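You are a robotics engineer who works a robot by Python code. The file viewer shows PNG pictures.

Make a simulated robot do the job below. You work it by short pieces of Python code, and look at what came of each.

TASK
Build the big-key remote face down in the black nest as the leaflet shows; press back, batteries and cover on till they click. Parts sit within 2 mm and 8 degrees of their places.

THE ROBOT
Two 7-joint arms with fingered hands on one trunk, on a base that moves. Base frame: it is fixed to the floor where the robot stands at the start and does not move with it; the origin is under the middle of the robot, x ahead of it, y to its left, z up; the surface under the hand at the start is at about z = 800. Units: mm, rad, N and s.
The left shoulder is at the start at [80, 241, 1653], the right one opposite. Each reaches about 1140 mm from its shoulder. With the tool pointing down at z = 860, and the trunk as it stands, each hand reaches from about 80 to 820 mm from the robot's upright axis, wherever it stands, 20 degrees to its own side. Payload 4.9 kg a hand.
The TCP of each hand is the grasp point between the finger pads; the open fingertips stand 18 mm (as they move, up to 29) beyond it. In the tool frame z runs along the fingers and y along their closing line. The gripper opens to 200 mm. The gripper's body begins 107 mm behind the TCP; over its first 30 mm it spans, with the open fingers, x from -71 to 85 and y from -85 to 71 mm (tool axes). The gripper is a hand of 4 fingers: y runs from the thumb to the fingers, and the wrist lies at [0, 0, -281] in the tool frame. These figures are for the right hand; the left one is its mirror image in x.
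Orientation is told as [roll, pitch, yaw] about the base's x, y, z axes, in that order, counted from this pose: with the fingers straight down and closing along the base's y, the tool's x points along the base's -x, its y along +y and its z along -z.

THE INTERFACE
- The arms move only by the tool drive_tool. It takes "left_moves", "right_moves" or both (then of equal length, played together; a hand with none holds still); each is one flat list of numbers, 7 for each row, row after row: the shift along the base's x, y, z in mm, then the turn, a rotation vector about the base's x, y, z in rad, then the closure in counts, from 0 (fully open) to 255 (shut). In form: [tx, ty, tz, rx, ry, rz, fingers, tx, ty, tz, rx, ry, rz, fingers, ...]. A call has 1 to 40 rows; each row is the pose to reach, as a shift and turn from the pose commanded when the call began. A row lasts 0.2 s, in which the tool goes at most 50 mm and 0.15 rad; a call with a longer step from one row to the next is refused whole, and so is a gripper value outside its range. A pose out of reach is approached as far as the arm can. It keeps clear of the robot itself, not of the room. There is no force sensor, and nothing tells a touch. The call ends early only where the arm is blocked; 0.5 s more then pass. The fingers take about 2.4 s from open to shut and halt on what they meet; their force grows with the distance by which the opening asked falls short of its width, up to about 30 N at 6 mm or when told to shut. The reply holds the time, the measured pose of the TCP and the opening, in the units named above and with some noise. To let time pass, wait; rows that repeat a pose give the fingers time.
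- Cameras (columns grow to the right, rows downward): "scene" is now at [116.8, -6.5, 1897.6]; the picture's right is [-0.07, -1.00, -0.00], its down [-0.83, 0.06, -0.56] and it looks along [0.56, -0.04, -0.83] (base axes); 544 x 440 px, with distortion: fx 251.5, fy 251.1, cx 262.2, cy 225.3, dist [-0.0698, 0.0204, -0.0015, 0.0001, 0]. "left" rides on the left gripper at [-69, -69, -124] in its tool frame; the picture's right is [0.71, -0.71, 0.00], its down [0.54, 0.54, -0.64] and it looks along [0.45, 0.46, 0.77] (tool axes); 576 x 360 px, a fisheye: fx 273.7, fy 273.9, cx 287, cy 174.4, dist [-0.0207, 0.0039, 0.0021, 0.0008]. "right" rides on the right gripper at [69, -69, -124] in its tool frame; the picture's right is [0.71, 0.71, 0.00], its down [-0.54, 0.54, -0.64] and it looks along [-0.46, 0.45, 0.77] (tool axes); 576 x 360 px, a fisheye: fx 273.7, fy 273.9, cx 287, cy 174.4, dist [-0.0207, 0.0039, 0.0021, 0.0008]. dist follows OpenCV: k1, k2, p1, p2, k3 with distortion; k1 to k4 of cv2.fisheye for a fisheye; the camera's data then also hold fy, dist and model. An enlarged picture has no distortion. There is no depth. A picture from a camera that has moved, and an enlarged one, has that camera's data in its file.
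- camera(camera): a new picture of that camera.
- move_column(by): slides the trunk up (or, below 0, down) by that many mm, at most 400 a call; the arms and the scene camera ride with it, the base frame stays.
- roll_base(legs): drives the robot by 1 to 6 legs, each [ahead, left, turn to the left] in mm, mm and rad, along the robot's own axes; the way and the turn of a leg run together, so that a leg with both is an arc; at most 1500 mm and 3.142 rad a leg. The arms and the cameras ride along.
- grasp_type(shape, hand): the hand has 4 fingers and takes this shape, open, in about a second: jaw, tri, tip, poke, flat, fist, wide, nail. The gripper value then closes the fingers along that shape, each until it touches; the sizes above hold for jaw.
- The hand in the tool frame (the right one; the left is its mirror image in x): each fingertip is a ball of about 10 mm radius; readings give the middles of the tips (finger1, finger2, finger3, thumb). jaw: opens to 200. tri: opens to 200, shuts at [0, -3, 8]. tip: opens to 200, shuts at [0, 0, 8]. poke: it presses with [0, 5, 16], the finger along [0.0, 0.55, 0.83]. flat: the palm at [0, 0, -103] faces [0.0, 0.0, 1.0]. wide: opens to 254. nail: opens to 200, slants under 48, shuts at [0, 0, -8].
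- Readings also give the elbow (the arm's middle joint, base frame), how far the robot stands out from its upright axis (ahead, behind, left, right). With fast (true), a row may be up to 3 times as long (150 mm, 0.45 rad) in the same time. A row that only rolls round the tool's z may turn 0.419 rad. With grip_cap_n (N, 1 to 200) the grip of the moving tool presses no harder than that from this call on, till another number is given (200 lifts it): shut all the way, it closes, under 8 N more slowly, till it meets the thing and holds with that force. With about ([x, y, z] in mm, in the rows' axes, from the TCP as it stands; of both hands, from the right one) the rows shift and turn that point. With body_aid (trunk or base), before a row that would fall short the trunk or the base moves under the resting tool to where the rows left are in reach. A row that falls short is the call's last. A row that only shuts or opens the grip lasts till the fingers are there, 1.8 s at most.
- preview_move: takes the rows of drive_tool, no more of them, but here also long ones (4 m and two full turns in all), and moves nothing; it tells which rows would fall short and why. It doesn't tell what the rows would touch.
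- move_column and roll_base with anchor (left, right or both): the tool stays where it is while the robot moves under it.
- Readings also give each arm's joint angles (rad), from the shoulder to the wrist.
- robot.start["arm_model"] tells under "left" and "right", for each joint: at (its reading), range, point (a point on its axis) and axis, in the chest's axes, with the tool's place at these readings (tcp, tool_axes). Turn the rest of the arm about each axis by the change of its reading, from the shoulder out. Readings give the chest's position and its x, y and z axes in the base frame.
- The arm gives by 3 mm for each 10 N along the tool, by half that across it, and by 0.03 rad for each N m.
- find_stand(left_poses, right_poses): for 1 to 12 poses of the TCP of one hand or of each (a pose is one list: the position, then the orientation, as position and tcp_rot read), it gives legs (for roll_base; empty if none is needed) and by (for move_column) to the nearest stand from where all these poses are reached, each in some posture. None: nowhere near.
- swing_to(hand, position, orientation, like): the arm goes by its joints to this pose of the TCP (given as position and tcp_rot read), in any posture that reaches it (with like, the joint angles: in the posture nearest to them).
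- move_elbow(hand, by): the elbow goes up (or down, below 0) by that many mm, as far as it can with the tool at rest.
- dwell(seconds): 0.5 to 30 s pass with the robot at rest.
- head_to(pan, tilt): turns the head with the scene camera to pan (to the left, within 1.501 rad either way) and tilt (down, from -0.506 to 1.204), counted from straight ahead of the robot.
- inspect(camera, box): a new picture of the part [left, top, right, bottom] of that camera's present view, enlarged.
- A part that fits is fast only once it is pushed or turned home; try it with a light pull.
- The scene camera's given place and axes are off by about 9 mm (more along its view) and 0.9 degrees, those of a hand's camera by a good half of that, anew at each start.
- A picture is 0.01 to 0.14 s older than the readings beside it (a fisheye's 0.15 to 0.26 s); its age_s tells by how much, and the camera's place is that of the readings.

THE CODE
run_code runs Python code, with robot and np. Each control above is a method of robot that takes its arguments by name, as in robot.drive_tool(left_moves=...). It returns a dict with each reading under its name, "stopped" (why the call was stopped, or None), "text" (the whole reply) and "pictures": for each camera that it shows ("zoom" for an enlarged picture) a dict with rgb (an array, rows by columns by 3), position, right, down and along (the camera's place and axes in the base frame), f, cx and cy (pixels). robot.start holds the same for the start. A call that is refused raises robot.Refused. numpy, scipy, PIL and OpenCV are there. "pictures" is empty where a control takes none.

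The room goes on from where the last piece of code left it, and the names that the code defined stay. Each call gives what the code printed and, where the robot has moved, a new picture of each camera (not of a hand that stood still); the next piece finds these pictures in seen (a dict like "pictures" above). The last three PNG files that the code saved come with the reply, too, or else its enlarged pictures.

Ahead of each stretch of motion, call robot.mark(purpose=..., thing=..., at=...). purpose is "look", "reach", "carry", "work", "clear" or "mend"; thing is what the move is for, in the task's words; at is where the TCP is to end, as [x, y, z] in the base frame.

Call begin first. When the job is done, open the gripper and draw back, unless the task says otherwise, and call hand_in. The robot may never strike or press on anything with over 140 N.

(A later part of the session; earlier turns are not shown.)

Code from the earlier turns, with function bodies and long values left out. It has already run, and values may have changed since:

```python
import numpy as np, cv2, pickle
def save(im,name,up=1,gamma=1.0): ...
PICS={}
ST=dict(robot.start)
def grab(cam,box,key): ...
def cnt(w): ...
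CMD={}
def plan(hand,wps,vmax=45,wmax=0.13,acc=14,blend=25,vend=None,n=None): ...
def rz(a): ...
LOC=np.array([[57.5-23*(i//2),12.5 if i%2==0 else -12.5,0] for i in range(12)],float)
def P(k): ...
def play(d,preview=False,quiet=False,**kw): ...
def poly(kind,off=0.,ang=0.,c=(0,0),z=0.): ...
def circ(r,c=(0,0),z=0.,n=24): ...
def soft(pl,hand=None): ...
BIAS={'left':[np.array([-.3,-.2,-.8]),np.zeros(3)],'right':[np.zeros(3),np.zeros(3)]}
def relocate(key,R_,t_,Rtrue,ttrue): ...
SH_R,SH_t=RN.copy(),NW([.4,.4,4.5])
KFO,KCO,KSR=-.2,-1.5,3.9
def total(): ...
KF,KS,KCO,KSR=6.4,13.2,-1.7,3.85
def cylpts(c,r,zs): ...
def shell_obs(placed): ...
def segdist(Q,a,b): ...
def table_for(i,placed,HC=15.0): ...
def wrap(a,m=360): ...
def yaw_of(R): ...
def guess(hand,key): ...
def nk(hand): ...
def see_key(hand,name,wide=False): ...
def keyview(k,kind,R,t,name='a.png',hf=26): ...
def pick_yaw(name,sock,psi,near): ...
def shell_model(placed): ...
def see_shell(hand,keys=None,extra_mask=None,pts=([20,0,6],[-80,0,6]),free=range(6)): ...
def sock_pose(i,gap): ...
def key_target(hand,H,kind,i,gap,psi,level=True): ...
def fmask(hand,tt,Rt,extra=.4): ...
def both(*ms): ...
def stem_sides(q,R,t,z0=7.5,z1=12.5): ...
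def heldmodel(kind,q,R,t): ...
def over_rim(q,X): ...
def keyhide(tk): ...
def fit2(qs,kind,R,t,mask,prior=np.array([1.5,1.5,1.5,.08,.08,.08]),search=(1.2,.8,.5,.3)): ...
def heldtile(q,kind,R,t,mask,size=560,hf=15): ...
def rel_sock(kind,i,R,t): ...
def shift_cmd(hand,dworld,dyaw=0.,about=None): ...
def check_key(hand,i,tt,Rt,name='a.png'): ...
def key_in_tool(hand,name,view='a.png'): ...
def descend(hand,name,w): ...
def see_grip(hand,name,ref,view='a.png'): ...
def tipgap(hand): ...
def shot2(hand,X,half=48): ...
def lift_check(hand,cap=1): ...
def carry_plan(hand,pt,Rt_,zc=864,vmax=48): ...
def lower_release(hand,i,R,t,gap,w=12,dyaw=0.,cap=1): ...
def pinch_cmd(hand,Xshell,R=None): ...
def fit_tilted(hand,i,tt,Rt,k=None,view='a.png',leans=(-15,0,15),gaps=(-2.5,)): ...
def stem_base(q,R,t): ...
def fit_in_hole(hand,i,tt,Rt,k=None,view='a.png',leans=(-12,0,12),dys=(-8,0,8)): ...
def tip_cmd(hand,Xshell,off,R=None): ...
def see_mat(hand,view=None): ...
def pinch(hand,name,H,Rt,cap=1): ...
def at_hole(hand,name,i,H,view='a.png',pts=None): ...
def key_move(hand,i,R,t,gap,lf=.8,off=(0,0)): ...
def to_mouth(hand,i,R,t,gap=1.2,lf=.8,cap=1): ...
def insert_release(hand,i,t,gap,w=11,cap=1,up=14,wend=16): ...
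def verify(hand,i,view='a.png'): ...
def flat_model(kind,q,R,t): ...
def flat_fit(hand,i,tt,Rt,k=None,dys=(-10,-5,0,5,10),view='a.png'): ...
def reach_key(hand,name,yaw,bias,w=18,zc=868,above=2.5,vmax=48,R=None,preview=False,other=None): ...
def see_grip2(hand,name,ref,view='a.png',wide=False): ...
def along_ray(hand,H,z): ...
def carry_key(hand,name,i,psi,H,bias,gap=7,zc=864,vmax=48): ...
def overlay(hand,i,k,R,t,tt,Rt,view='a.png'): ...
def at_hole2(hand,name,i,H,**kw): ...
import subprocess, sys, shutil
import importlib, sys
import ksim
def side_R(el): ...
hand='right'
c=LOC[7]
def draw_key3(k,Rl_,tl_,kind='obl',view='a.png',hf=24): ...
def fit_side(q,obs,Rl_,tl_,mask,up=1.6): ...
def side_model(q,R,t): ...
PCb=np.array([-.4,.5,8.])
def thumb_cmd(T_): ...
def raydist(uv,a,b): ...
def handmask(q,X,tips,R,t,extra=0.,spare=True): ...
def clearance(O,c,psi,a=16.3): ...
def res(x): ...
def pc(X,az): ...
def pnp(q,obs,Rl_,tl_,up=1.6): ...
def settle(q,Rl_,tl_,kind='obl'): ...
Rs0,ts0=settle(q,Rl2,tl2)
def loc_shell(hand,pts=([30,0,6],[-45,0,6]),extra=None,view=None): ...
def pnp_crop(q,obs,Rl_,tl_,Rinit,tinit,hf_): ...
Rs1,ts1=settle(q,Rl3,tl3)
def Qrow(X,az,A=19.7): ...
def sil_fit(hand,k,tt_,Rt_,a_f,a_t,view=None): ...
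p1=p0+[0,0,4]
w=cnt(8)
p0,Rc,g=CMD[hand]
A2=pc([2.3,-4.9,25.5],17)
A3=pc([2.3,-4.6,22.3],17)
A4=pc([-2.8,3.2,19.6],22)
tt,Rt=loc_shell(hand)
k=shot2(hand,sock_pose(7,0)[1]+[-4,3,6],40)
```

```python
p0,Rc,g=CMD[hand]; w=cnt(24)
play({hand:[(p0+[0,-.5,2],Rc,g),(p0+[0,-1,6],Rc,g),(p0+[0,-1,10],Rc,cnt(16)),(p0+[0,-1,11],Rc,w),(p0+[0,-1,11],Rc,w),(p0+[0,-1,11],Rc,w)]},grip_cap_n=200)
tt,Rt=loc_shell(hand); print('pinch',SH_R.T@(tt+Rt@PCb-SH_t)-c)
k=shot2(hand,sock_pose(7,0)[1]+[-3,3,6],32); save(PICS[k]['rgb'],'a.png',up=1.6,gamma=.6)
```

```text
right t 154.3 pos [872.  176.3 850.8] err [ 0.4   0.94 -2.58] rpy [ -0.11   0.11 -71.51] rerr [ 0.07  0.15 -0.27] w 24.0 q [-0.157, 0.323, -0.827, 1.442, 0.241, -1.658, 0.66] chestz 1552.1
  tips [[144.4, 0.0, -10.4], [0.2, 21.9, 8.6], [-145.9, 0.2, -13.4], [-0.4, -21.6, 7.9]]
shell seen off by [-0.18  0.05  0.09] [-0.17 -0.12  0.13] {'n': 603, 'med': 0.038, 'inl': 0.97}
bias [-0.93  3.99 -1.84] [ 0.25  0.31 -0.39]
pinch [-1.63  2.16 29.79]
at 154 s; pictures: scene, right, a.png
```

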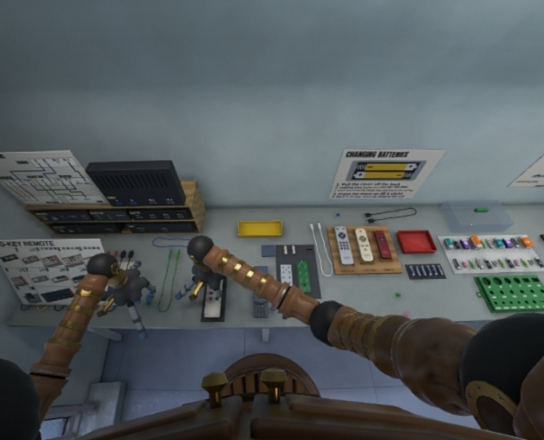

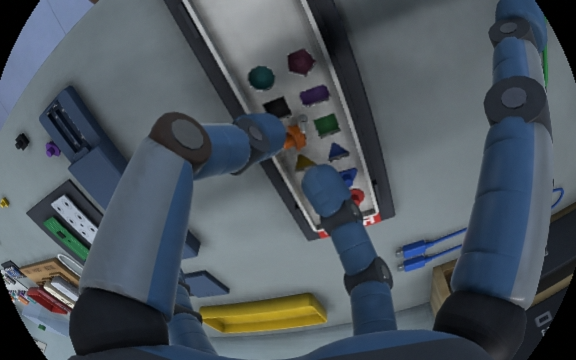

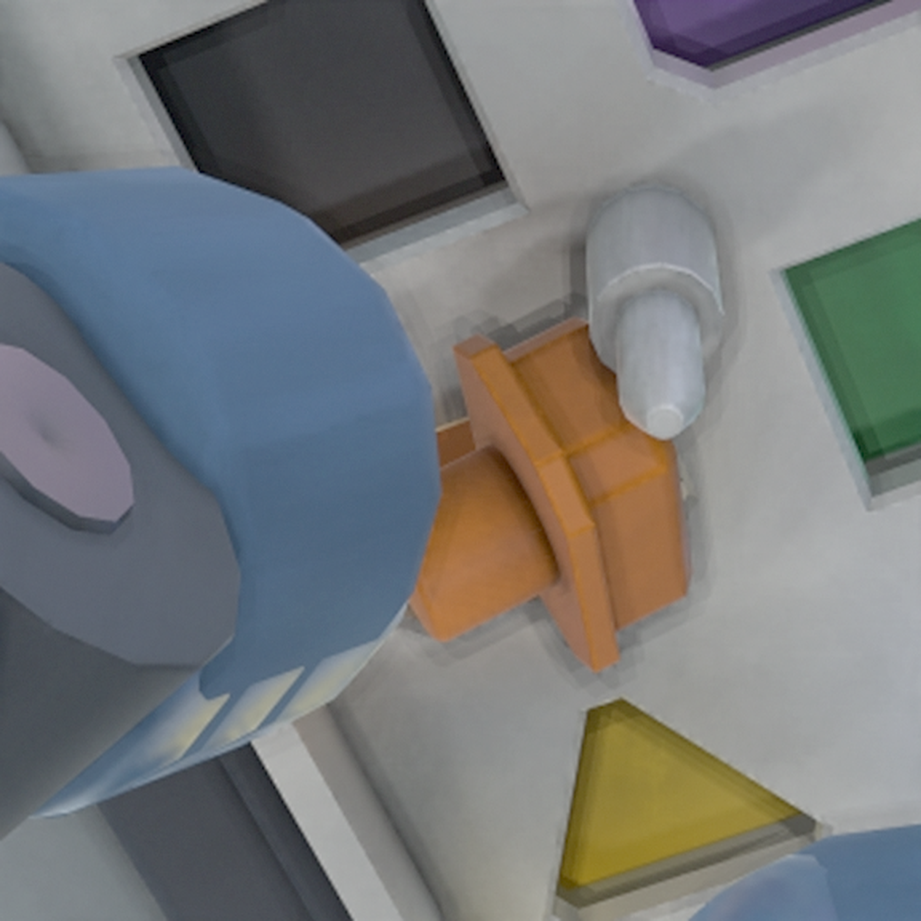

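```python
q=P(k)
obs=[((3.46,10,5),(565,455)),((6.35,7.11,5),(592,527)),((6.35,-7.11,5),(617,660)),((-3.46,10,5),(495,345)),((3.46,10,6.3),(538,465)),((6.35,7.11,6.3),(568,535)),((6.35,-7.11,6.3),(595,673)),((-3.46,10,6.3),(466,357)),((4.85,6.49,.9),(668,470)),((4.85,-6.49,.9),(686,593)),((-2.84,8.5,.9),(587,322))]
Rl3,tl3=pnp(q,obs,rz(np.radians(-30))@Rs1,ts1); print(Rl3,tl3-LOC[7]); Rs2,ts2=settle(q,Rl3,tl3); draw_key3(k,Rs2,ts2,hf=16)
for nm,V in (('cap0',poly('obl',KCO,z=.8)),('flange',poly('obl',KFO,z=5.6)),('stem',circ(4,z=13.2,n=4))): print(nm,np.round(ts2+V@Rs2.T-LOC[7],1).tolist())
```

```text
[-3. -3.  4.  2.  5. -0.  1. -6. -1. -0.  4.  7.  4. -2.  5. -6. -8.  2. -7.  2. -5.  4.]
[[ 0.54 -0.84 -0.05]
 [ 0.25  0.22 -0.94]
 [ 0.8   0.5   0.33]] [-4.79  9.14  9.57]
seen [-6.1  9.6 11.9] [-0.05 -0.94  0.33] [-0.84  0.22  0.5 ] settled [-4.   8.1  7.6] [ 0.24 -0.97  0.05] [-0.65 -0.12  0.75]
cap0 [[-4.4, 7.6, 15.7], [-7.2, 7.0, 15.9], [-11.3, 5.8, 12.2], [-11.5, 5.6, 9.4], [-3.1, 7.1, -0.4], [-0.4, 7.8, -0.6], [3.8, 9.0, 3.1], [3.9, 9.2, 5.9]]
flange [[-2.6, 3.2, 17.4], [-6.6, 2.3, 17.7], [-11.6, 0.8, 13.2], [-11.8, 0.5, 9.1], [-2.7, 2.2, -1.6], [1.3, 3.2, -1.9], [6.3, 4.6, 2.6], [6.6, 4.9, 6.7]]
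stem [[2.1, -3.8, 10.9], [-3.4, -5.1, 11.3], [-3.8, -5.5, 5.7], [1.7, -4.2, 5.3]]
at 154 s; pictures: a.png
```

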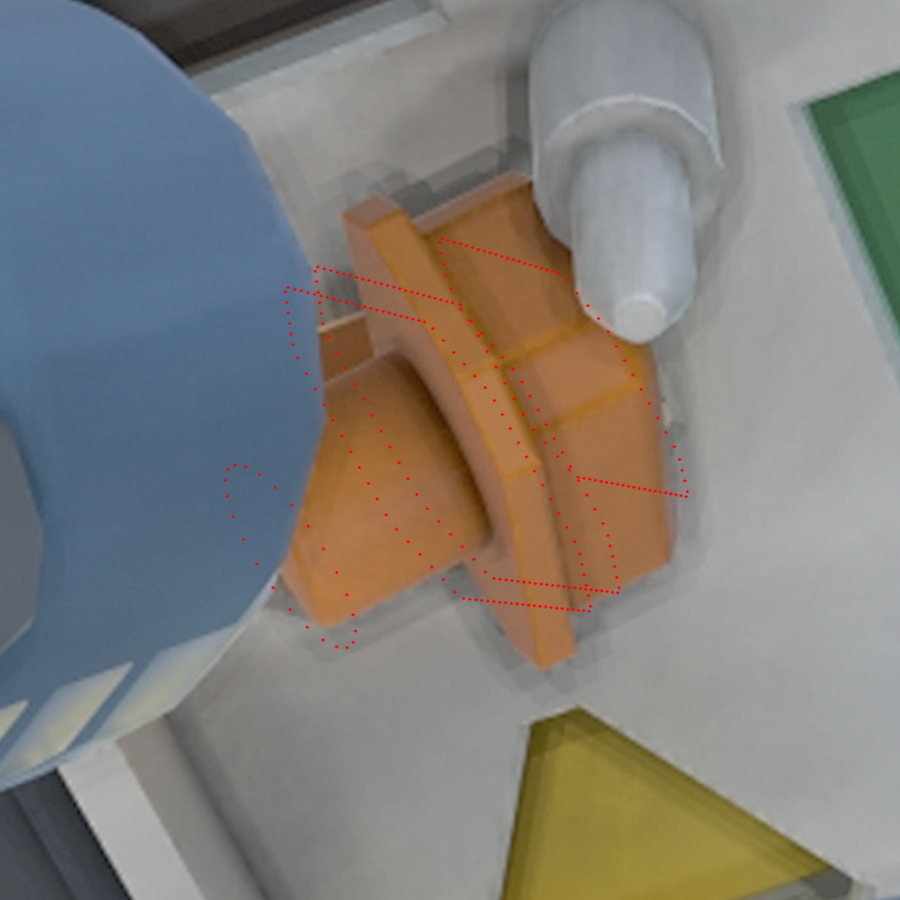

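```python
ray_=SH_R.T@(SH_t+SH_R@tl3-q['position']); ray_/=-ray_[2]; print(ray_)
ds=np.arange(0,6,.5); S=ksim.Sim('obl',[Rl3]*len(ds),[tl3+ray_*d_ for d_ in ds],.4)
X=S.P@S.R.transpose(0,2,1)+S.x[:,None]; dm=np.array([S.env(x_)[0].min() for x_ in X]); print(list(zip(ds.tolist(),np.round(dm,2).tolist())))
for j in range(1200): S.step()
for R1,t1,d_,m1 in zip(*S.pose(),ds,dm):
    if m1>-.4: print(d_,np.round(t1-LOC[7],1),np.round(R1[:,2],2),np.round(R1[:,1],2),np.round(tl3+ray_*d_-LOC[7],1))
draw_key3(k,Rl3,tl3+ray_*3,hf=16)
```

```text
[ 0.58 -0.18 -1.  ]
[(0.0, -0.22), (0.5, -0.31), (1.0, -0.27), (1.5, -0.54), (2.0, -0.46), (2.5, -0.47), (3.0, -0.28), (3.5, -0.07), (4.0, -0.09), (4.5, -0.39), (5.0, -0.59), (5.5, -1.07)]
0.0 [-3.8  9.   6.6] [ 0.18 -0.96  0.22] [-0.67  0.04  0.75] [-4.8  9.1  9.6]
0.5 [-4.   3.6  8.7] [ 0.54 -0.72 -0.44] [-0.44 -0.69  0.57] [-4.5  9.1  9.1]
1.0 [-4.8  6.   6.5] [ 0.42 -0.9   0.11] [-0.74 -0.26  0.62] [-4.2  9.   8.6]
3.0 [-4.  6.  6.] [ 0.22 -0.95  0.23] [-0.82 -0.05  0.58] [-3.1  8.6  6.6]
3.5 [-2.6  8.4  4.9] [ 0.   -0.91  0.4 ] [-0.82  0.23  0.53] [-2.8  8.5  6.1]
4.0 [-2.5  8.5  4.9] [-0.02 -0.91  0.4 ] [-0.81  0.25  0.52] [-2.5  8.4  5.6]
4.5 [-1.8  9.1  6.3] [-0.1  -0.96  0.24] [-0.67  0.25  0.7 ] [-2.2  8.3  5.1]
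at 154 s; pictures: a.png
```

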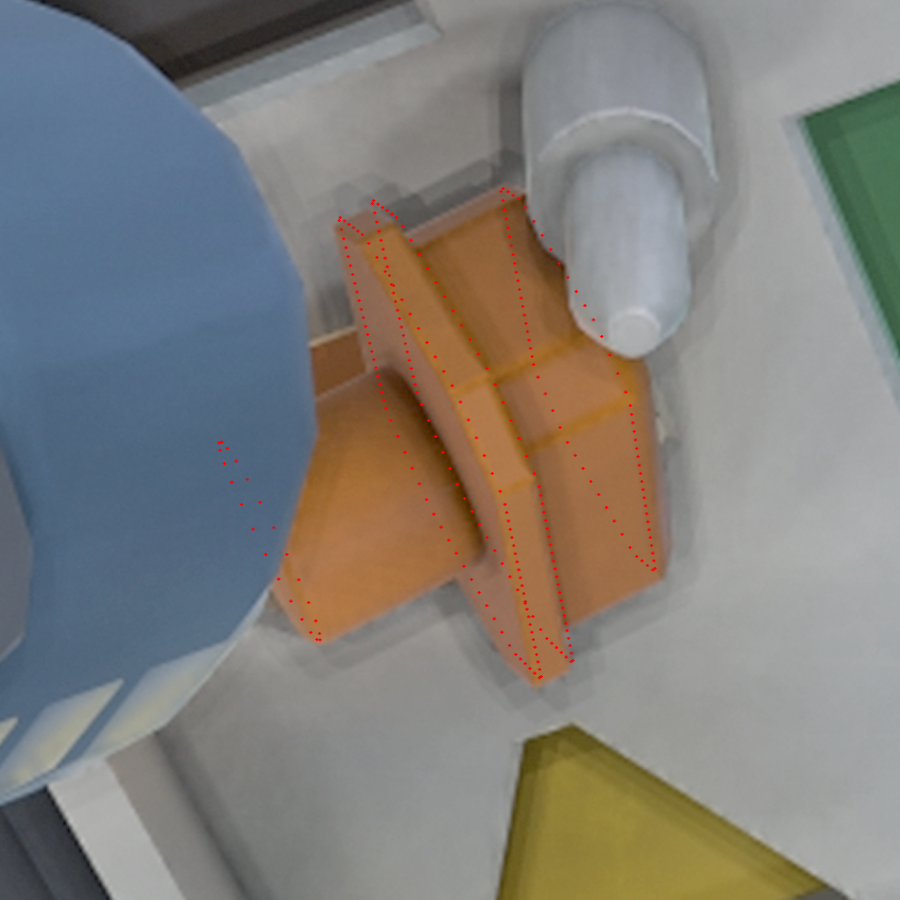

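```python
S=ksim.Sim('obl',[Rl3],[tl3+ray_*3.7],.5)
for j in range(1200): S.step()
Rs2,ts2=S.pose(); Rs2,ts2=Rs2[0],ts2[0]; print(ts2-c,Rs2)
pickle.dump((Rs0,ts0,Rs1,ts1,Rs2,ts2),open('k2.pkl','wb'))
src='''
from ks2 import *
Rs0,ts0,Rs1,ts1,Rs2,ts2=pickle.load(open('k2.pkl','rb')); c=np.r_[LOC[7],0]; which=sys.argv[1]; rng=np.random.default_rng(0)
def Qrow(X,az,A): return np.r_[np.array(X)+c,np.radians(az),A,0]
if which=='a': Q=np.array([Qrow([15.2,-4.7,26],20,19.7),Qrow([15.2,-4.7,24.7],20,19.7),Qrow([15.3,-3.1,22.7],20,19.7),Qrow([11.5,-2.6,21.7],19,19.7),Qrow([11.5,-4,29],19,19.7)]); R0,t0,R1,t1=Rs0,ts0,Rs1,ts1
else: Q=np.array([Qrow([2.2,-5.2,23],17,17),Qrow([2.2,-5.2,22.2],17,17),Qrow([-2.2,2.7,19.5],22,17),Qrow([-2.2,2,27],22,17)]); R0,t0,R1,t1=Rs1,ts1,Rs2,ts2
B=300; mf=np.exp(rng.uniform(np.log(.05),np.log(1.),B)); mp=np.exp(rng.uniform(np.log(.05),np.log(1.5),B)); rad=rng.uniform(10,13,B); W=np.repeat(Q[None],B,0); W[:,:,4]+=(rad-12.5)[:,None]; W+=rng.normal(size=(B,1,6))*[.4,.4,.4,0,0,0]
R,t,f,_,b=run(W,R0,t0,mf,np.zeros(B,bool),speed=.12,mup=mp,settle=500,rad=rad)
e=np.array([np.degrees(Rot.from_matrix(r@R1.T).magnitude()) for r in R]); d=np.linalg.norm(t-t1,axis=1)
for j in np.argsort(e+4*d)[:14]: print('mf %.2f mp %.2f rad %.1f  err %.0f deg %.1f mm'%(mf[j],mp[j],rad[j],e[j],d[j]))
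'''
open('ks10.py','w').write(src)
procs=[subprocess.Popen([sys.executable,'ks10.py',m_],stdout=open('ev_%s.txt'%m_,'w'),stderr=subprocess.STDOUT) for m_ in 'ab']
for p_ in procs: p_.wait()
for m_ in 'ab': print(open('ev_%s.txt'%m_).read())
```

```text
[-2.57  8.56  4.9 ] [[ 0.58 -0.81 -0.01]
 [ 0.33  0.24 -0.91]
 [ 0.74  0.53  0.41]]
mf 0.09 mp 0.10 rad 12.2  err 1 deg 1.0 mm
mf 0.06 mp 0.06 rad 12.0  err 5 deg 1.5 mm
mf 0.08 mp 0.10 rad 10.7  err 7 deg 1.0 mm
mf 0.07 mp 0.56 rad 10.5  err 13 deg 0.3 mm
mf 0.21 mp 0.10 rad 12.5  err 10 deg 1.1 mm
mf 0.14 mp 0.08 rad 12.6  err 13 deg 0.5 mm
mf 0.16 mp 0.10 rad 12.8  err 13 deg 0.4 mm
mf 0.08 mp 0.15 rad 10.4  err 14 deg 0.4 mm
mf 0.28 mp 0.05 rad 12.3  err 9 deg 1.6 mm
mf 0.13 mp 0.33 rad 11.1  err 15 deg 0.3 mm
mf 0.06 mp 1.36 rad 11.0  err 15 deg 0.4 mm
mf 0.08 mp 0.49 rad 10.6  err 15 deg 0.4 mm
mf 0.22 mp 0.10 rad 13.0  err 11 deg 1.4 mm
mf 0.28 mp 0.10 rad 12.3  err 12 deg 1.4 mm

mf 0.17 mp 0.12 rad 12.5  err 1 deg 0.6 mm
mf 0.19 mp 0.12 rad 12.8  err 1 deg 0.6 mm
mf 0.19 mp 0.11 rad 12.9  err 1 deg 0.9 mm
mf 0.05 mp 0.52 rad 11.4  err 3 deg 1.3 mm
mf 0.05 mp 0.05 rad 12.4  err 5 deg 1.1 mm
mf 0.25 mp 0.13 rad 10.7  err 8 deg 0.6 mm
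mf 0.06 mp 0.06 rad 12.0  err 7 deg 0.8 mm
mf 0.07 mp 0.35 rad 11.3  err 6 deg 1.5 mm
mf 0.06 mp 0.22 rad 11.3  err 5 deg 1.8 mm
mf 0.37 mp 0.17 rad 10.7  err 2 deg 2.7 mm
mf 0.07 mp 0.56 rad 10.5  err 9 deg 0.8 mm
mf 0.18 mp 0.11 rad 11.8  err 12 deg 0.9 mm
mf 0.09 mp 0.16 rad 12.9  err 8 deg 2.1 mm
mf 0.69 mp 0.37 rad 12.5  err 7 deg 2.6 mm
at 154 s; pictures: none, as the robot has not moved
```

```python
pickle.dump((Rs2,ts2),open('k0.pkl','wb'))
s_=open('ks2.py').read()
old=s_[s_.index("    S.set_balls("):s_.index("    da=np.zeros(B)")]
s_=s_.replace(old,"    S.set_balls(balls(Q[:,0]),np.stack([K1,K2],1),[(0,z3,ten,mup,4.),(1,z3,ten,mup,4.),(0,-3.1*o1,ten*0+10,1.,2.),(1,-3.1*o2,ten*0+10,1.,2.)])\n")
open('ks11.py','w').write(s_[:s_.index("if __name__")])
src='''
from ks11 import *
R0,t0=pickle.load(open('k0.pkl','rb')); c=np.r_[LOC[7],0]; X=t0+(Sim('obl',[R0],[t0],.4).P+[0,0,4.9])@R0.T
def path(p):
    Q=np.c_[p[:12].reshape(3,4)*[1,1,1,np.pi/180],np.full(3,max(p[12],13.2)),np.zeros(3)]
    return np.vstack([Q[0]+[0,0,3.5,0,0,0],Q,Q[-1]+[0,0,5,0,1.5,0]])+np.r_[c,0,0,0]
def clear0(W): return np.linalg.norm(X[:,None]-balls(W[:1])[0],axis=2).min()>12.5
def evaluate(PP,n,rng,noise=1.):
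    W=np.repeat(np.array([path(p) for p in PP]),n,0); B=len(W); W=W+noise*rng.normal(size=(B,1,6))*[.6,.6,.6,.01,.3,.3]
    R,t,f,_,b=run(W,R0,t0,rng.uniform(.08,.35,B),np.zeros(B,bool),speed=.17,mup=rng.uniform(.08,.3,B),settle=450,rad=rng.uniform(12,12.7,B))
    up=R[:,2,2]; s=np.where(up>.93,1,np.where(up>.6,.2+.5*(up-.6),np.where(up<-.5,-1,.2*up)))-.1*np.maximum(0,f-4)
    return s.reshape(-1,n).mean(1),up.reshape(-1,n),t.reshape(-1,n,3)-c,R.reshape(-1,n,3,3)
if __name__=='__main__':
    seed=int(sys.argv[1]); rng=np.random.default_rng(seed); out=[]
    for it in range(int(sys.argv[2])):
        PP=[]
        while len(PP)<200:
            az=rng.uniform(-60,60); A=rng.choice([13.2,rng.uniform(13,20)]); a=np.array([rng.uniform(-16,18),rng.uniform(-16,14),rng.uniform(16,27),az]); di=rng.uniform(0,2*np.pi); L=rng.uniform(0,18)
            e=a+[L*np.cos(di),L*np.sin(di),rng.uniform(-7,3),rng.uniform(-20,20)]; m=(a+e)/2+np.r_[rng.normal(size=2)*1.5,rng.normal()*1,0]; p=np.r_[a,m,e,A]; W=path(p)
            if free(W,0) and clear0(W) and np.linalg.norm(X[:,None]-balls(W[2:4]).reshape(-1,3),axis=2).min()<8.5: PP.append(p)
        s,up,t,R=evaluate(np.array(PP),1,rng,0); out+=list(zip(PP,up[:,0],t[:,0],R[:,0])); pickle.dump(out,open('out%d.pkl'%seed,'wb'))
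'''
open('ks12.py','w').write(src)
procs=[subprocess.Popen([sys.executable,'ks12.py',str(s_),'7'],stderr=open('err%d.txt'%s_,'w')) for s_ in (15,16)]
for p_ in procs: p_.wait()
print(open('err15.txt').read()[-600:])
out=sum([pickle.load(open('out%d.pkl'%s_,'rb')) for s_ in (15,16)],[]); up=np.array([o[1] for o in out]); print(np.histogram(up,[-1,-.6,0,.2,.5,.8,.93,1.01])[0])
A=np.array([np.r_[o[0][:4],o[0][8:13]] for o in out]); sc=np.array([3.5,3.5,2.5,20,3,3,2,20,2.5]); wgt=np.exp(-.5*(((A[:,None]-A[None])/sc)**2).sum(2)); ok=up>.9; pr=(wgt@ok)/(wgt.sum(1)+2)
for j in np.argsort(-pr)[:25]: print(np.round(A[j],1).tolist(),round(pr[j],2),round(wgt[j].sum(),1),round(up[j],2),np.round(out[j][2],1),round(np.degrees(np.arctan2(out[j][3][1,1],out[j][3][0,1]))%180))
```

```text
[   0  209  782 1428  271   96   14]
[7.9, -8.8, 21.7, 11.9, 13.8, 6.7, 22.8, 7.3, 13.2] 0.31 2.8 0.93 [ 2.2 13.6 -0.8] 139
[9.6, -1.9, 21.5, 26.9, 18.5, 13.0, 21.8, 32.7, 19.7] 0.3 1.4 0.96 [ 0.1 11.  -1.7] 129
[-15.7, 0.5, 24.2, -33.3, -12.9, 14.1, 21.8, -27.1, 17.9] 0.29 1.5 0.96 [-2.2  7.7 -2.8] 147
[6.6, -12.4, 21.5, 1.2, 18.8, -0.5, 15.4, -0.3, 16.9] 0.28 1.6 0.93 [ 1.5 15.1 -2. ] 119
[8.8, -8.0, 21.8, 34.6, 9.8, 9.3, 21.9, 34.5, 13.1] 0.27 3.7 0.97 [ 0.1  9.6 -2.2] 152
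[-12.8, -4.0, 20.4, -20.5, -12.7, 9.6, 21.3, -4.6, 17.5] 0.27 1.8 0.95 [-0.3 12.6 -2.8] 164
[13.2, 2.6, 25.3, 42.4, 20.8, 15.8, 19.1, 30.2, 18.6] 0.25 2.0 0.96 [-1.9  8.2 -3. ] 149
[-13.2, -6.6, 22.8, -25.2, -22.2, 3.4, 17.9, -11.5, 19.5] 0.24 2.1 0.92 [ 0.6  9.8 -3.3] 151
[12.2, -7.1, 21.8, 28.8, 14.4, 7.3, 21.8, 13.7, 13.4] 0.23 5.0 0.93 [-2.1  8.9 -2.2] 151
[-15.7, -14.4, 22.2, 3.3, -14.4, -5.0, 20.8, 4.7, 13.2] 0.2 4.2 0.91 [-0.9  6.4  3.2] 150
[16.5, -9.7, 21.4, 2.9, 13.4, 4.9, 20.3, 9.5, 13.2] 0.2 4.9 0.97 [-0.2  9.8 -2.3] 163
[-15.1, -13.8, 22.7, -0.3, -12.8, -1.9, 19.2, 15.5, 14.3] 0.2 4.5 0.96 [-1.4  8.8 -3. ] 151
[8.4, -0.3, 22.8, 36.4, 11.7, 14.0, 20.6, 48.6, 15.7] 0.18 4.5 0.93 [-1.7  9.3 -2.1] 151
[16.4, -11.7, 24.6, 23.3, 13.2, 3.5, 20.1, 9.7, 13.2] 0.17 5.7 0.93 [-1.5  9.5 -2.3] 154
[9.4, -10.9, 23.1, 14.7, 12.9, 4.5, 20.2, 8.8, 13.2] 0.17 7.0 0.95 [-1.4  9.  -2.8] 150
[9.8, -4.5, 22.3, 43.0, 11.6, 9.4, 20.2, 35.2, 13.2] 0.16 9.2 0.96 [-1.3  9.  -2.9] 151
[-0.0, -10.1, 21.3, 10.0, 15.1, -1.5, 17.9, -5.7, 13.2] 0.16 4.3 0.98 [ 3.  15.5 -1.4] 121
[11.2, -15.5, 23.3, -6.5, 18.2, -3.9, 19.3, 1.0, 13.8] 0.16 4.4 0.92 [-3.   5.7  1.8] 133
[2.3, -1.1, 22.7, 48.7, 7.7, 9.9, 16.6, 44.0, 13.2] 0.12 6.6 0.91 [ 2.5 11.4 -3.2] 152
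[6.3, -2.4, 22.4, 40.7, 10.5, 8.8, 20.3, 34.0, 15.2] 0.11 11.8 0.95 [-0.7  9.1 -2.7] 148
[-0.0, -5.3, 25.7, 26.3, 8.6, 3.8, 18.8, 18.6, 13.2] 0.1 7.9 0.96 [ 1.2 11.9 -2. ] 124
[-13.5, -13.0, 23.0, -7.4, -13.4, -3.4, 22.0, 11.6, 13.2] 0.1 4.6 0.36 [-3.3  9.   5.4] 170
[-15.3, -15.4, 21.5, 15.7, -14.0, -1.5, 20.1, 5.6, 16.4] 0.1 2.7 0.88 [-1.8  9.6 -1.2] 154
[7.6, -4.9, 23.2, 33.0, 11.8, 8.4, 20.0, 51.6, 13.2] 0.09 9.0 0.8 [-2.1  9.5 -0.1] 155
[-13.7, -15.8, 23.2, 21.4, -15.4, -3.0, 20.5, 6.1, 13.9] 0.09 4.0 0.8 [-1.6  9.6  0.1] 155
at 154 s; pictures: none, as the robot has not moved
```

```python
import inspect as _i
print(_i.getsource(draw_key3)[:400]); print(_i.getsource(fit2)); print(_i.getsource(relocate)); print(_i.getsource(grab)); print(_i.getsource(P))
p=robot.camera(camera='right')['pictures']['right']; save(p['rgb'],'a.png',up=2,gamma=.7)
k=shot2('right',SH_t+SH_R@(ts2+[0,0,3]),40); save(PICS[k]['rgb'],'b.png',up=1.6,gamma=.7)
p=robot.camera(camera='scene')['pictures']['scene']; save(p['rgb'],'c.png',up=2,gamma=.8)
```

```text
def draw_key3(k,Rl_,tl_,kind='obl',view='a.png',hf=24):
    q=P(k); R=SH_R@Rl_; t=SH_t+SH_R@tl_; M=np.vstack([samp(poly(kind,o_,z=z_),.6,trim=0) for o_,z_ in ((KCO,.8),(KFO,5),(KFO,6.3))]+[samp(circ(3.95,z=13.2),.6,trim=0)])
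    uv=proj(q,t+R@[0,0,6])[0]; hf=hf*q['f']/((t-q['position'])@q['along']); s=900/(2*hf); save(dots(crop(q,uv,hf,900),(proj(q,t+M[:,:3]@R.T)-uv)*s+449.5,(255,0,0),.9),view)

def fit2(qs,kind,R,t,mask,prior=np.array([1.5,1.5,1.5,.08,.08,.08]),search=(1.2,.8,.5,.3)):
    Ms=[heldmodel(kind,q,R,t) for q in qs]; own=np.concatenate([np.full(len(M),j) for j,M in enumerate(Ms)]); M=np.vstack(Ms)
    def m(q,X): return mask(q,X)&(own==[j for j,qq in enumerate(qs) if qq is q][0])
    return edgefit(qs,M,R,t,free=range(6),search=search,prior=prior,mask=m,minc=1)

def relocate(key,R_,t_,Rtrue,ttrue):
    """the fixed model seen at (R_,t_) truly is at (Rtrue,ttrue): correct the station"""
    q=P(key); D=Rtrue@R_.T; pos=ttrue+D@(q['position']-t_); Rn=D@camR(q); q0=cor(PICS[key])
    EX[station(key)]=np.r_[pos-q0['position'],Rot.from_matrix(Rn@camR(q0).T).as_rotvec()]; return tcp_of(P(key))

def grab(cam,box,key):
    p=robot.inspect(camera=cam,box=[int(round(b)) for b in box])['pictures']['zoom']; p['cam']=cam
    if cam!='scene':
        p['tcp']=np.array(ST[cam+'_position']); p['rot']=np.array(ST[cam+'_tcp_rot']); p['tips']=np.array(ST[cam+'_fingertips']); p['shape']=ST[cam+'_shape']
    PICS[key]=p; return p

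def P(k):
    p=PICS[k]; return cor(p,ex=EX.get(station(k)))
at 154 s; pictures: a.png, b.png, c.png
```

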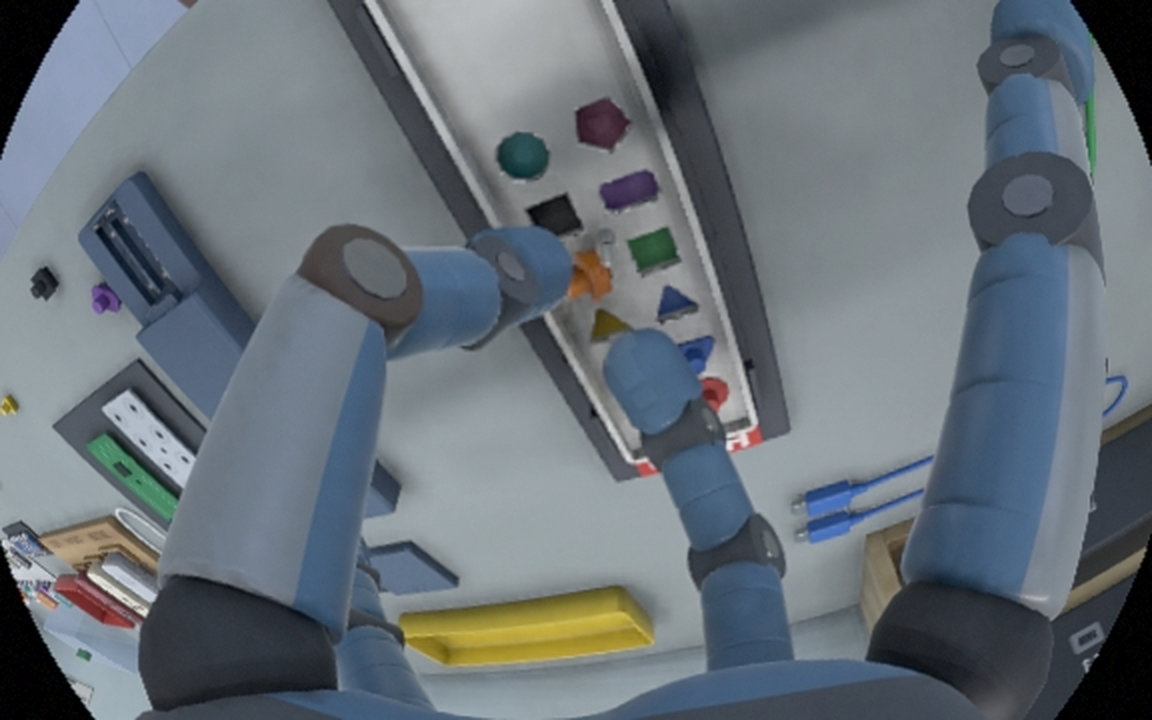

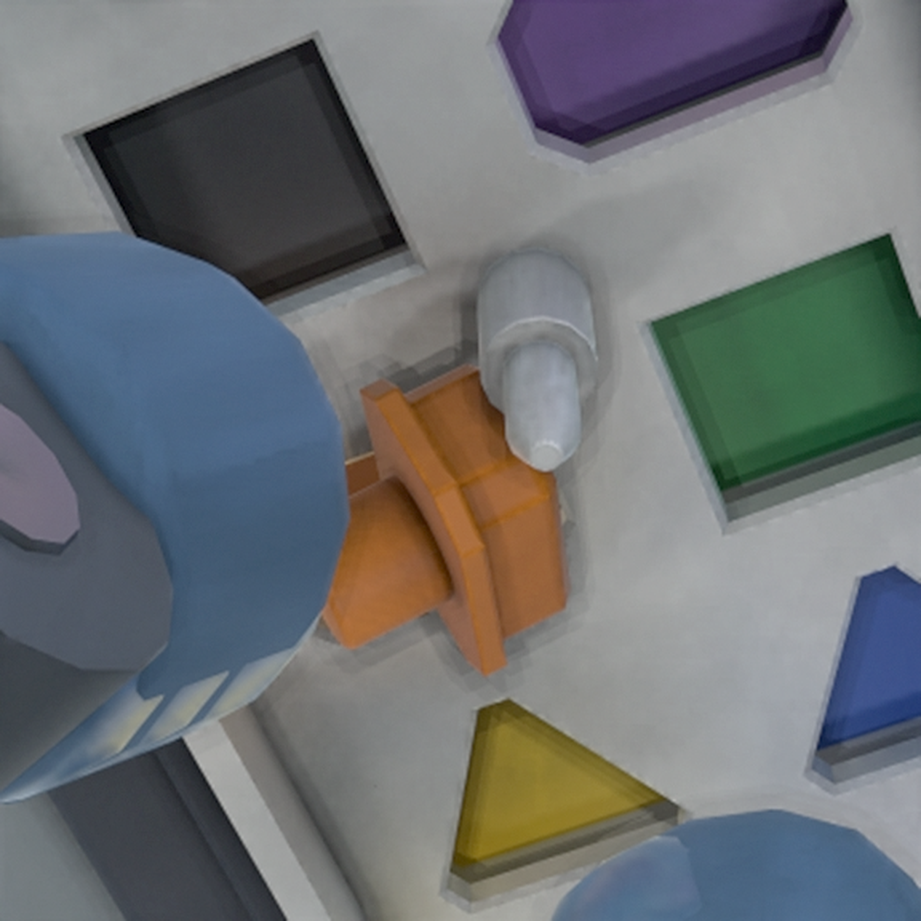

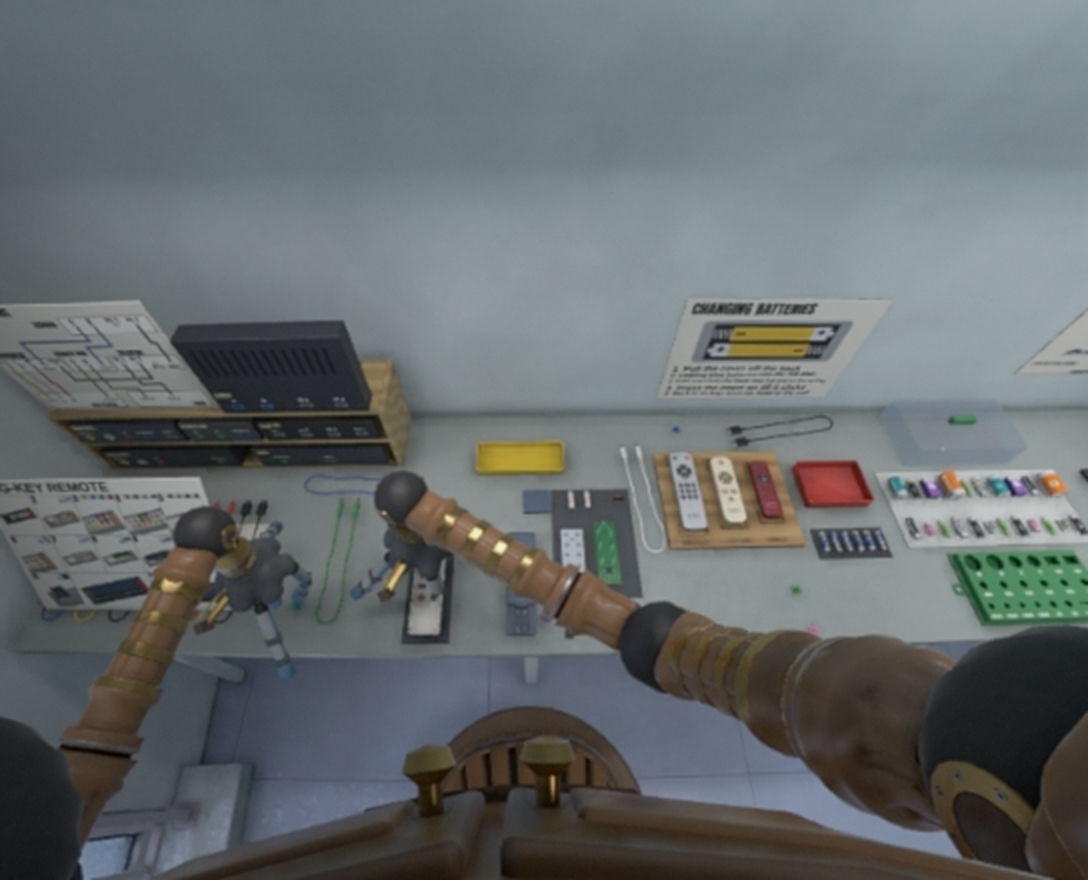

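```python
src='''
from ks12 import *
mode=sys.argv[1]; rng=np.random.default_rng(int(sys.argv[2]))
M0={'th':[11.5,-9,22,20, 12,-1,21.5,16, 12.5,6.5,21,12, 13.2],'fi':[-15,-13,22,2, -14,-8,21,6, -13,-2,20,10, 13.6]}
if os.path.exists('cem2_%s.pkl'%mode): m,C=pickle.load(open('cem2_%s.pkl'%mode,'rb'))
else: m=np.array(M0[mode],float); C=np.diag(np.array([2,2,1,8]*3+[.5])**2.)
for it in range(int(sys.argv[3])):
    PP=[]
    while len(PP)<70:
        p=rng.multivariate_normal(m,C); W=path(p)
        if free(W,0) and clear0(W): PP.append(p)
    PP=np.array(PP); s,up,t,R=evaluate(PP,3,rng); j=np.argsort(-s)[:16]; E=PP[j]; C=.55*C+.42*((E-m).T@(E-m))/len(E); m=E.mean(0); g=up>.9
    print(it,round(s.mean(),2),round(s[j].mean(),2),'up',round((up>.93).mean(),2),round(g.mean(),2),'down',round((up<-.5).mean(),2),np.round(m,1).tolist(),np.round(np.median(t[g],0),1) if g.any() else '',flush=True); pickle.dump((m,C),open('cem2_%s.pkl'%mode,'wb'))
'''
open('ks13.py','w').write(src)
import subprocess,sys,time
pr=[subprocess.Popen([sys.executable,'ks13.py',m_,str(j),'8'],stdout=open('log_%s.txt'%m_,'w'),stderr=subprocess.STDOUT) for j,m_ in enumerate(['th','fi'])]
time.sleep(100); print(open('log_th.txt').read(),open('log_fi.txt').read())
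```

```text
at 154 s; pictures: none, as the robot has not moved
```

```python
time.sleep(110); print(open('log_th.txt').read(), open('log_fi.txt').read(), [p_.poll() for p_ in pr])
```

```text
0 0.51 0.86 up 0.29 0.41 down 0.0 [10.4, -9.4, 22.5, 20.7, 12.4, -1.2, 21.7, 14.0, 14.7, 6.9, 21.0, 11.4, 13.1] [-1.2  9.3 -2.2]
1 0.56 0.89 up 0.37 0.49 down 0.0 [9.9, -9.9, 22.4, 21.9, 12.8, -2.5, 21.8, 11.3, 16.4, 8.2, 21.1, 10.7, 12.6] [-1.   9.4 -1.9]
 0 0.36 0.7 up 0.14 0.19 down 0.0 [-14.7, -13.5, 22.3, -0.7, -13.9, -8.9, 21.5, 5.1, -13.2, -1.0, 20.0, 12.1, 13.6] [-1.2  9.1 -2.7]
1 0.44 0.78 up 0.24 0.31 down 0.0 [-15.0, -13.8, 22.3, -1.7, -14.5, -8.6, 21.7, 5.7, -12.3, -0.3, 19.9, 15.4, 13.6] [-1.   9.1 -2.8]
 [None, None]
at 154 s; pictures: none, as the robot has not moved
```

```python
time.sleep(280); print(open('log_th.txt').read(), open('log_fi.txt').read(), [p_.poll() for p_ in pr])
```

```text
0 0.51 0.86 up 0.29 0.41 down 0.0 [10.4, -9.4, 22.5, 20.7, 12.4, -1.2, 21.7, 14.0, 14.7, 6.9, 21.0, 11.4, 13.1] [-1.2  9.3 -2.2]
1 0.56 0.89 up 0.37 0.49 down 0.0 [9.9, -9.9, 22.4, 21.9, 12.8, -2.5, 21.8, 11.3, 16.4, 8.2, 21.1, 10.7, 12.6] [-1.   9.4 -1.9]
2 0.66 1.0 up 0.52 0.6 down 0.0 [8.9, -10.6, 22.7, 25.1, 12.8, -2.4, 22.1, 11.0, 16.8, 9.1, 21.2, 10.4, 12.2] [-1.3  9.  -1.7]
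3 0.72 1.0 up 0.6 0.66 down 0.0 [8.3, -11.0, 23.0, 28.2, 12.2, -2.9, 22.0, 10.9, 17.4, 9.5, 20.9, 10.8, 12.2] [-1.2  9.1 -2.2]
 0 0.36 0.7 up 0.14 0.19 down 0.0 [-14.7, -13.5, 22.3, -0.7, -13.9, -8.9, 21.5, 5.1, -13.2, -1.0, 20.0, 12.1, 13.6] [-1.2  9.1 -2.7]
1 0.44 0.78 up 0.24 0.31 down 0.0 [-15.0, -13.8, 22.3, -1.7, -14.5, -8.6, 21.7, 5.7, -12.3, -0.3, 19.9, 15.4, 13.6] [-1.   9.1 -2.8]
2 0.55 0.89 up 0.4 0.46 down 0.0 [-14.9, -14.5, 22.5, -0.1, -14.3, -9.0, 21.9, 8.2, -11.7, 0.6, 20.1, 15.6, 13.9] [-1.2  9.  -2.9]
3 0.64 0.97 up 0.49 0.55 down 0.0 [-14.8, -14.7, 22.4, -3.1, -14.4, -8.9, 22.0, 6.2, -11.8, 0.2, 20.0, 14.9, 13.7] [-1.2  9.  -2.9]
 [None, None]
at 154 s; pictures: none, as the robot has not moved
```

```python
time.sleep(285); print(open('log_th.txt').read()[-700:], open('log_fi.txt').read()[-700:], [p_.poll() for p_ in pr])
```

```text
.5, 21.8, 11.3, 16.4, 8.2, 21.1, 10.7, 12.6] [-1.   9.4 -1.9]
2 0.66 1.0 up 0.52 0.6 down 0.0 [8.9, -10.6, 22.7, 25.1, 12.8, -2.4, 22.1, 11.0, 16.8, 9.1, 21.2, 10.4, 12.2] [-1.3  9.  -1.7]
3 0.72 1.0 up 0.6 0.66 down 0.0 [8.3, -11.0, 23.0, 28.2, 12.2, -2.9, 22.0, 10.9, 17.4, 9.5, 20.9, 10.8, 12.2] [-1.2  9.1 -2.2]
4 0.72 1.0 up 0.6 0.68 down 0.0 [8.0, -11.8, 22.8, 29.0, 12.3, -3.0, 22.0, 13.9, 17.3, 10.0, 20.9, 11.4, 12.1] [-1.   9.2 -2.1]
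5 0.77 1.0 up 0.66 0.72 down 0.0 [7.6, -11.6, 22.5, 31.2, 12.2, -3.1, 22.3, 13.8, 17.1, 9.9, 21.4, 10.2, 12.2] [-1.2  9.3 -2.2]
6 0.8 1.0 up 0.72 0.76 down 0.0 [7.6, -11.8, 22.5, 29.0, 12.4, -3.2, 22.3, 13.0, 16.9, 10.2, 21.5, 11.4, 12.1] [-0.9  9.3 -1.9]
 .7, 0.6, 20.1, 15.6, 13.9] [-1.2  9.  -2.9]
3 0.64 0.97 up 0.49 0.55 down 0.0 [-14.8, -14.7, 22.4, -3.1, -14.4, -8.9, 22.0, 6.2, -11.8, 0.2, 20.0, 14.9, 13.7] [-1.2  9.  -2.9]
4 0.67 1.0 up 0.54 0.59 down 0.0 [-14.9, -14.2, 22.5, -3.2, -13.8, -9.2, 22.2, 6.9, -11.0, 0.5, 19.9, 15.9, 13.6] [-1.2  8.9 -2.9]
5 0.72 1.0 up 0.62 0.65 down 0.0 [-14.7, -13.6, 22.1, -2.3, -13.3, -7.9, 22.3, 5.4, -10.7, 0.7, 19.7, 15.7, 13.6] [-1.2  8.9 -3. ]
6 0.77 1.0 up 0.69 0.71 down 0.0 [-14.6, -13.5, 22.0, -1.6, -13.4, -8.0, 22.4, 5.4, -10.0, 1.5, 19.8, 15.4, 13.6] [-1.2  9.  -3. ]
7 0.78 1.0 up 0.68 0.71 down 0.0 [-14.9, -13.5, 22.1, -1.8, -13.4, -8.0, 22.1, 5.4, -10.0, 1.5, 19.8, 15.8, 13.6] [-1.2  9.  -3. ]
 [None, 0]
at 154 s; pictures: none, as the robot has not moved
```

```python
import importlib, ks11, ks12
m_,C_=pickle.load(open('cem2_th.pkl','rb')); print(np.round(m_,1))
W_=ks12.path(m_); dzs=np.array([-1.5,-.7,0,.7,1.5]); Wb=np.repeat(W_[None],len(dzs)*2,0); Wb[:,:,2]+=np.tile(dzs,2)[:,None]
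R_,t_,f_,tr_,b_=ks11.run(Wb,ks12.R0,ks12.t0,np.repeat([.12,.28],5),np.zeros(10,bool),speed=.15,mup=.15,trace=True)
print(np.round(R_[:,2,2],2),np.round(f_,1)); print(np.round(t_-ks12.c,1)); print(np.round(R_[:,:,2],2)); print(np.round(np.degrees(np.arctan2(R_[:,1,1],R_[:,0,1])),0))
for j,b,R1,t1 in tr_: print(j,np.round(b[2,1]-ks12.c,1),np.round(R1[:,2,2],2))
```

```text
[  7.6 -11.8  22.5  29.   12.4  -3.2  22.3  13.   16.9  10.2  21.5  11.4  12.1]
[0.95 0.94 0.94 0.99 0.94 0.96 0.95 0.98 0.95 0.94] [2.4 3.  2.6 2.8 2.4 3.2 3.1 3.  2.8 3.6]
[[ 2.5 19.4 -0.6]
 [ 2.2 18.8 -0.4]
 [ 2.8 19.7  0.1]
 [ 1.3 14.8 -1.2]
 [ 0.2 12.8  0.6]
 [-0.9  9.8 -3. ]
 [-1.5  9.3 -2.8]
 [-1.3  8.6 -2.3]
 [-1.5  8.4  0.6]
 [-2.1  7.7  0.6]]
[[-0.3  -0.12  0.95]
 [-0.28 -0.17  0.94]
 [-0.16 -0.29  0.94]
 [ 0.   -0.13  0.99]
 [ 0.32  0.08  0.94]
 [ 0.24 -0.14  0.96]
 [ 0.28 -0.11  0.95]
 [ 0.19 -0.11  0.98]
 [ 0.32 -0.03  0.95]
 [ 0.33 -0.03  0.94]]
[114. 120. 128. 153. 152. 149. 149. 149. 150. 151.]
0 [ -4.  -18.2  26. ] [0.41 0.41 0.41 0.41 0.41 0.41 0.41 0.41 0.41 0.41]
0 [ -3.8 -18.1  23.2] [0.41 0.41 0.41 0.41 0.41 0.41 0.41 0.41 0.41 0.41]
1 [ -3.8 -18.1  22.7] [0.41 0.41 0.41 0.41 0.41 0.41 0.41 0.41 0.41 0.41]
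1 [ -3.7 -17.   22.4] [0.41 0.41 0.41 0.41 0.41 0.41 0.41 0.41 0.41 0.41]
1 [ -3.3 -15.6  22.4] [0.41 0.41 0.41 0.41 0.41 0.41 0.41 0.41 0.41 0.41]
1 [ -2.9 -14.1  22.4] [0.41 0.41 0.41 0.41 0.41 0.41 0.41 0.41 0.41 0.41]
1 [ -2.5 -12.7  22.3] [0.41 0.41 0.41 0.41 0.41 0.41 0.41 0.41 0.41 0.41]
1 [ -2.1 -11.3  22.3] [0.54 0.43 0.41 0.41 0.41 0.52 0.43 0.41 0.41 0.41]
1 [ -1.5 -10.   22.5] [0.62 0.61 0.49 0.44 0.41 0.59 0.56 0.48 0.44 0.41]
1 [-1.  -8.9 22.6] [0.69 0.69 0.57 0.5  0.46 0.66 0.64 0.54 0.5  0.46]
1 [-0.5 -7.5 22.7] [0.76 0.75 0.72 0.59 0.53 0.71 0.7  0.64 0.57 0.53]
2 [-0.4 -7.  22.7] [0.76 0.76 0.75 0.62 0.56 0.73 0.73 0.71 0.6  0.56]
2 [ 0.2 -5.8 22.9] [0.75 0.81 0.8  0.8  0.65 0.81 0.8  0.78 0.76 0.65]
2 [ 1.  -4.  22.7] [0.77 0.82 0.82 0.85 0.84 0.86 0.86 0.84 0.83 0.8 ]
2 [ 1.6 -2.6 22.8] [0.78 0.85 0.85 0.88 0.87 0.83 0.88 0.89 0.87 0.86]
2 [ 2.3 -1.2 22.9] [0.78 0.83 0.88 0.89 0.9  0.86 0.85 0.92 0.9  0.9 ]
2 [ 2.5  0.3 22.7] [0.87 0.83 0.89 0.9  0.9  0.89 0.88 0.93 0.93 0.92]
2 [ 2.2  1.9 22. ] [0.9  0.88 0.89 0.92 0.91 0.92 0.89 0.93 0.94 0.94]
2 [ 2.6  3.2 22. ] [0.92 0.91 0.9  0.97 0.95 0.96 0.9  0.94 0.95 0.95]
2 [ 3.2  4.7 21.9] [0.93 0.93 0.92 0.99 0.96 0.96 0.91 0.94 0.96 0.95]
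2 [ 3.8  6.2 21.8] [0.95 0.95 0.96 1.   0.97 0.97 0.94 0.98 0.96 0.95]
3 [ 4.   7.1 21.7] [0.95 0.95 0.96 1.   0.97 0.97 0.94 0.98 0.96 0.95]
3 [ 3.   7.4 24.2] [0.95 0.94 0.94 0.99 0.95 0.96 0.95 0.98 0.96 0.95]
at 154 s; pictures: none, as the robot has not moved
```

```python
print(hand,c,PCb,w,CMD[hand][0])
w=0
p1,R1,_=pc((7.6,-11.8,27),29)
robot.mark(purpose='mend',thing='orange key',at=[float(x) for x in pc((17.4,10.2,21.5),11.4)[0]])
pl=soft(plan(hand,[(p1,R1,255)],vmax=6,wmax=.05,acc=4)); pl=[(a,b,255) for a,b,_ in pl]
play({hand:pl},grip_cap_n=1); print(len(pl),ST['right_fingertips'],tipgap(hand))
tt,Rt=loc_shell(hand,view='b.png')
T_=np.array(ST['right_fingertips']); S_=lambda v:SH_R.T@(tt+Rt@v-SH_t)-c
print('finger',S_(T_[1]+[0,3.1,0]),'thumb',S_(T_[3]-[0,3.1,0]))
k=shot2(hand,SH_t+SH_R@(ts2+[0,0,3]),40); draw_key3(k,Rs2,ts2)
```

```text
right [-11.5 -12.5   0. ] [-0.4  0.5  8. ] 224.4 [871.6  175.36 853.38]
right t 156.0 pos [879.2 163.1 849. ] err [-0.77  2.24 -1.58] rpy [ -0.17  -0.06 -64.29] rerr [-0.13  0.13 -0.05] w 0.2 q [-0.093, 0.325, -0.88, 1.449, 0.25, -1.658, 0.52] chestz 1551.1
  tips [[141.1, 0.3, -8.7], [0.6, 8.7, 9.3], [-140.6, 0.3, -9.1], [0.1, -7.8, 8.2]]
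6 [[141.1, 0.3, -8.7], [0.6, 8.7, 9.3], [-140.6, 0.3, -9.1], [0.1, -7.8, 8.2]] 16.544183267843717
shell seen off by [-0.02  0.93 -1.15] [-0.09 -0.03  0.14] {'n': 577, 'med': 0.039, 'inl': 0.93}
bias [-1.19  3.96 -0.85] [-0.09  0.11 -0.17]
finger [16.74 -5.53 26.67] thumb [ -2.9  -16.91  27.82]
at 156 s; pictures: scene, right, b.png, a.png
```

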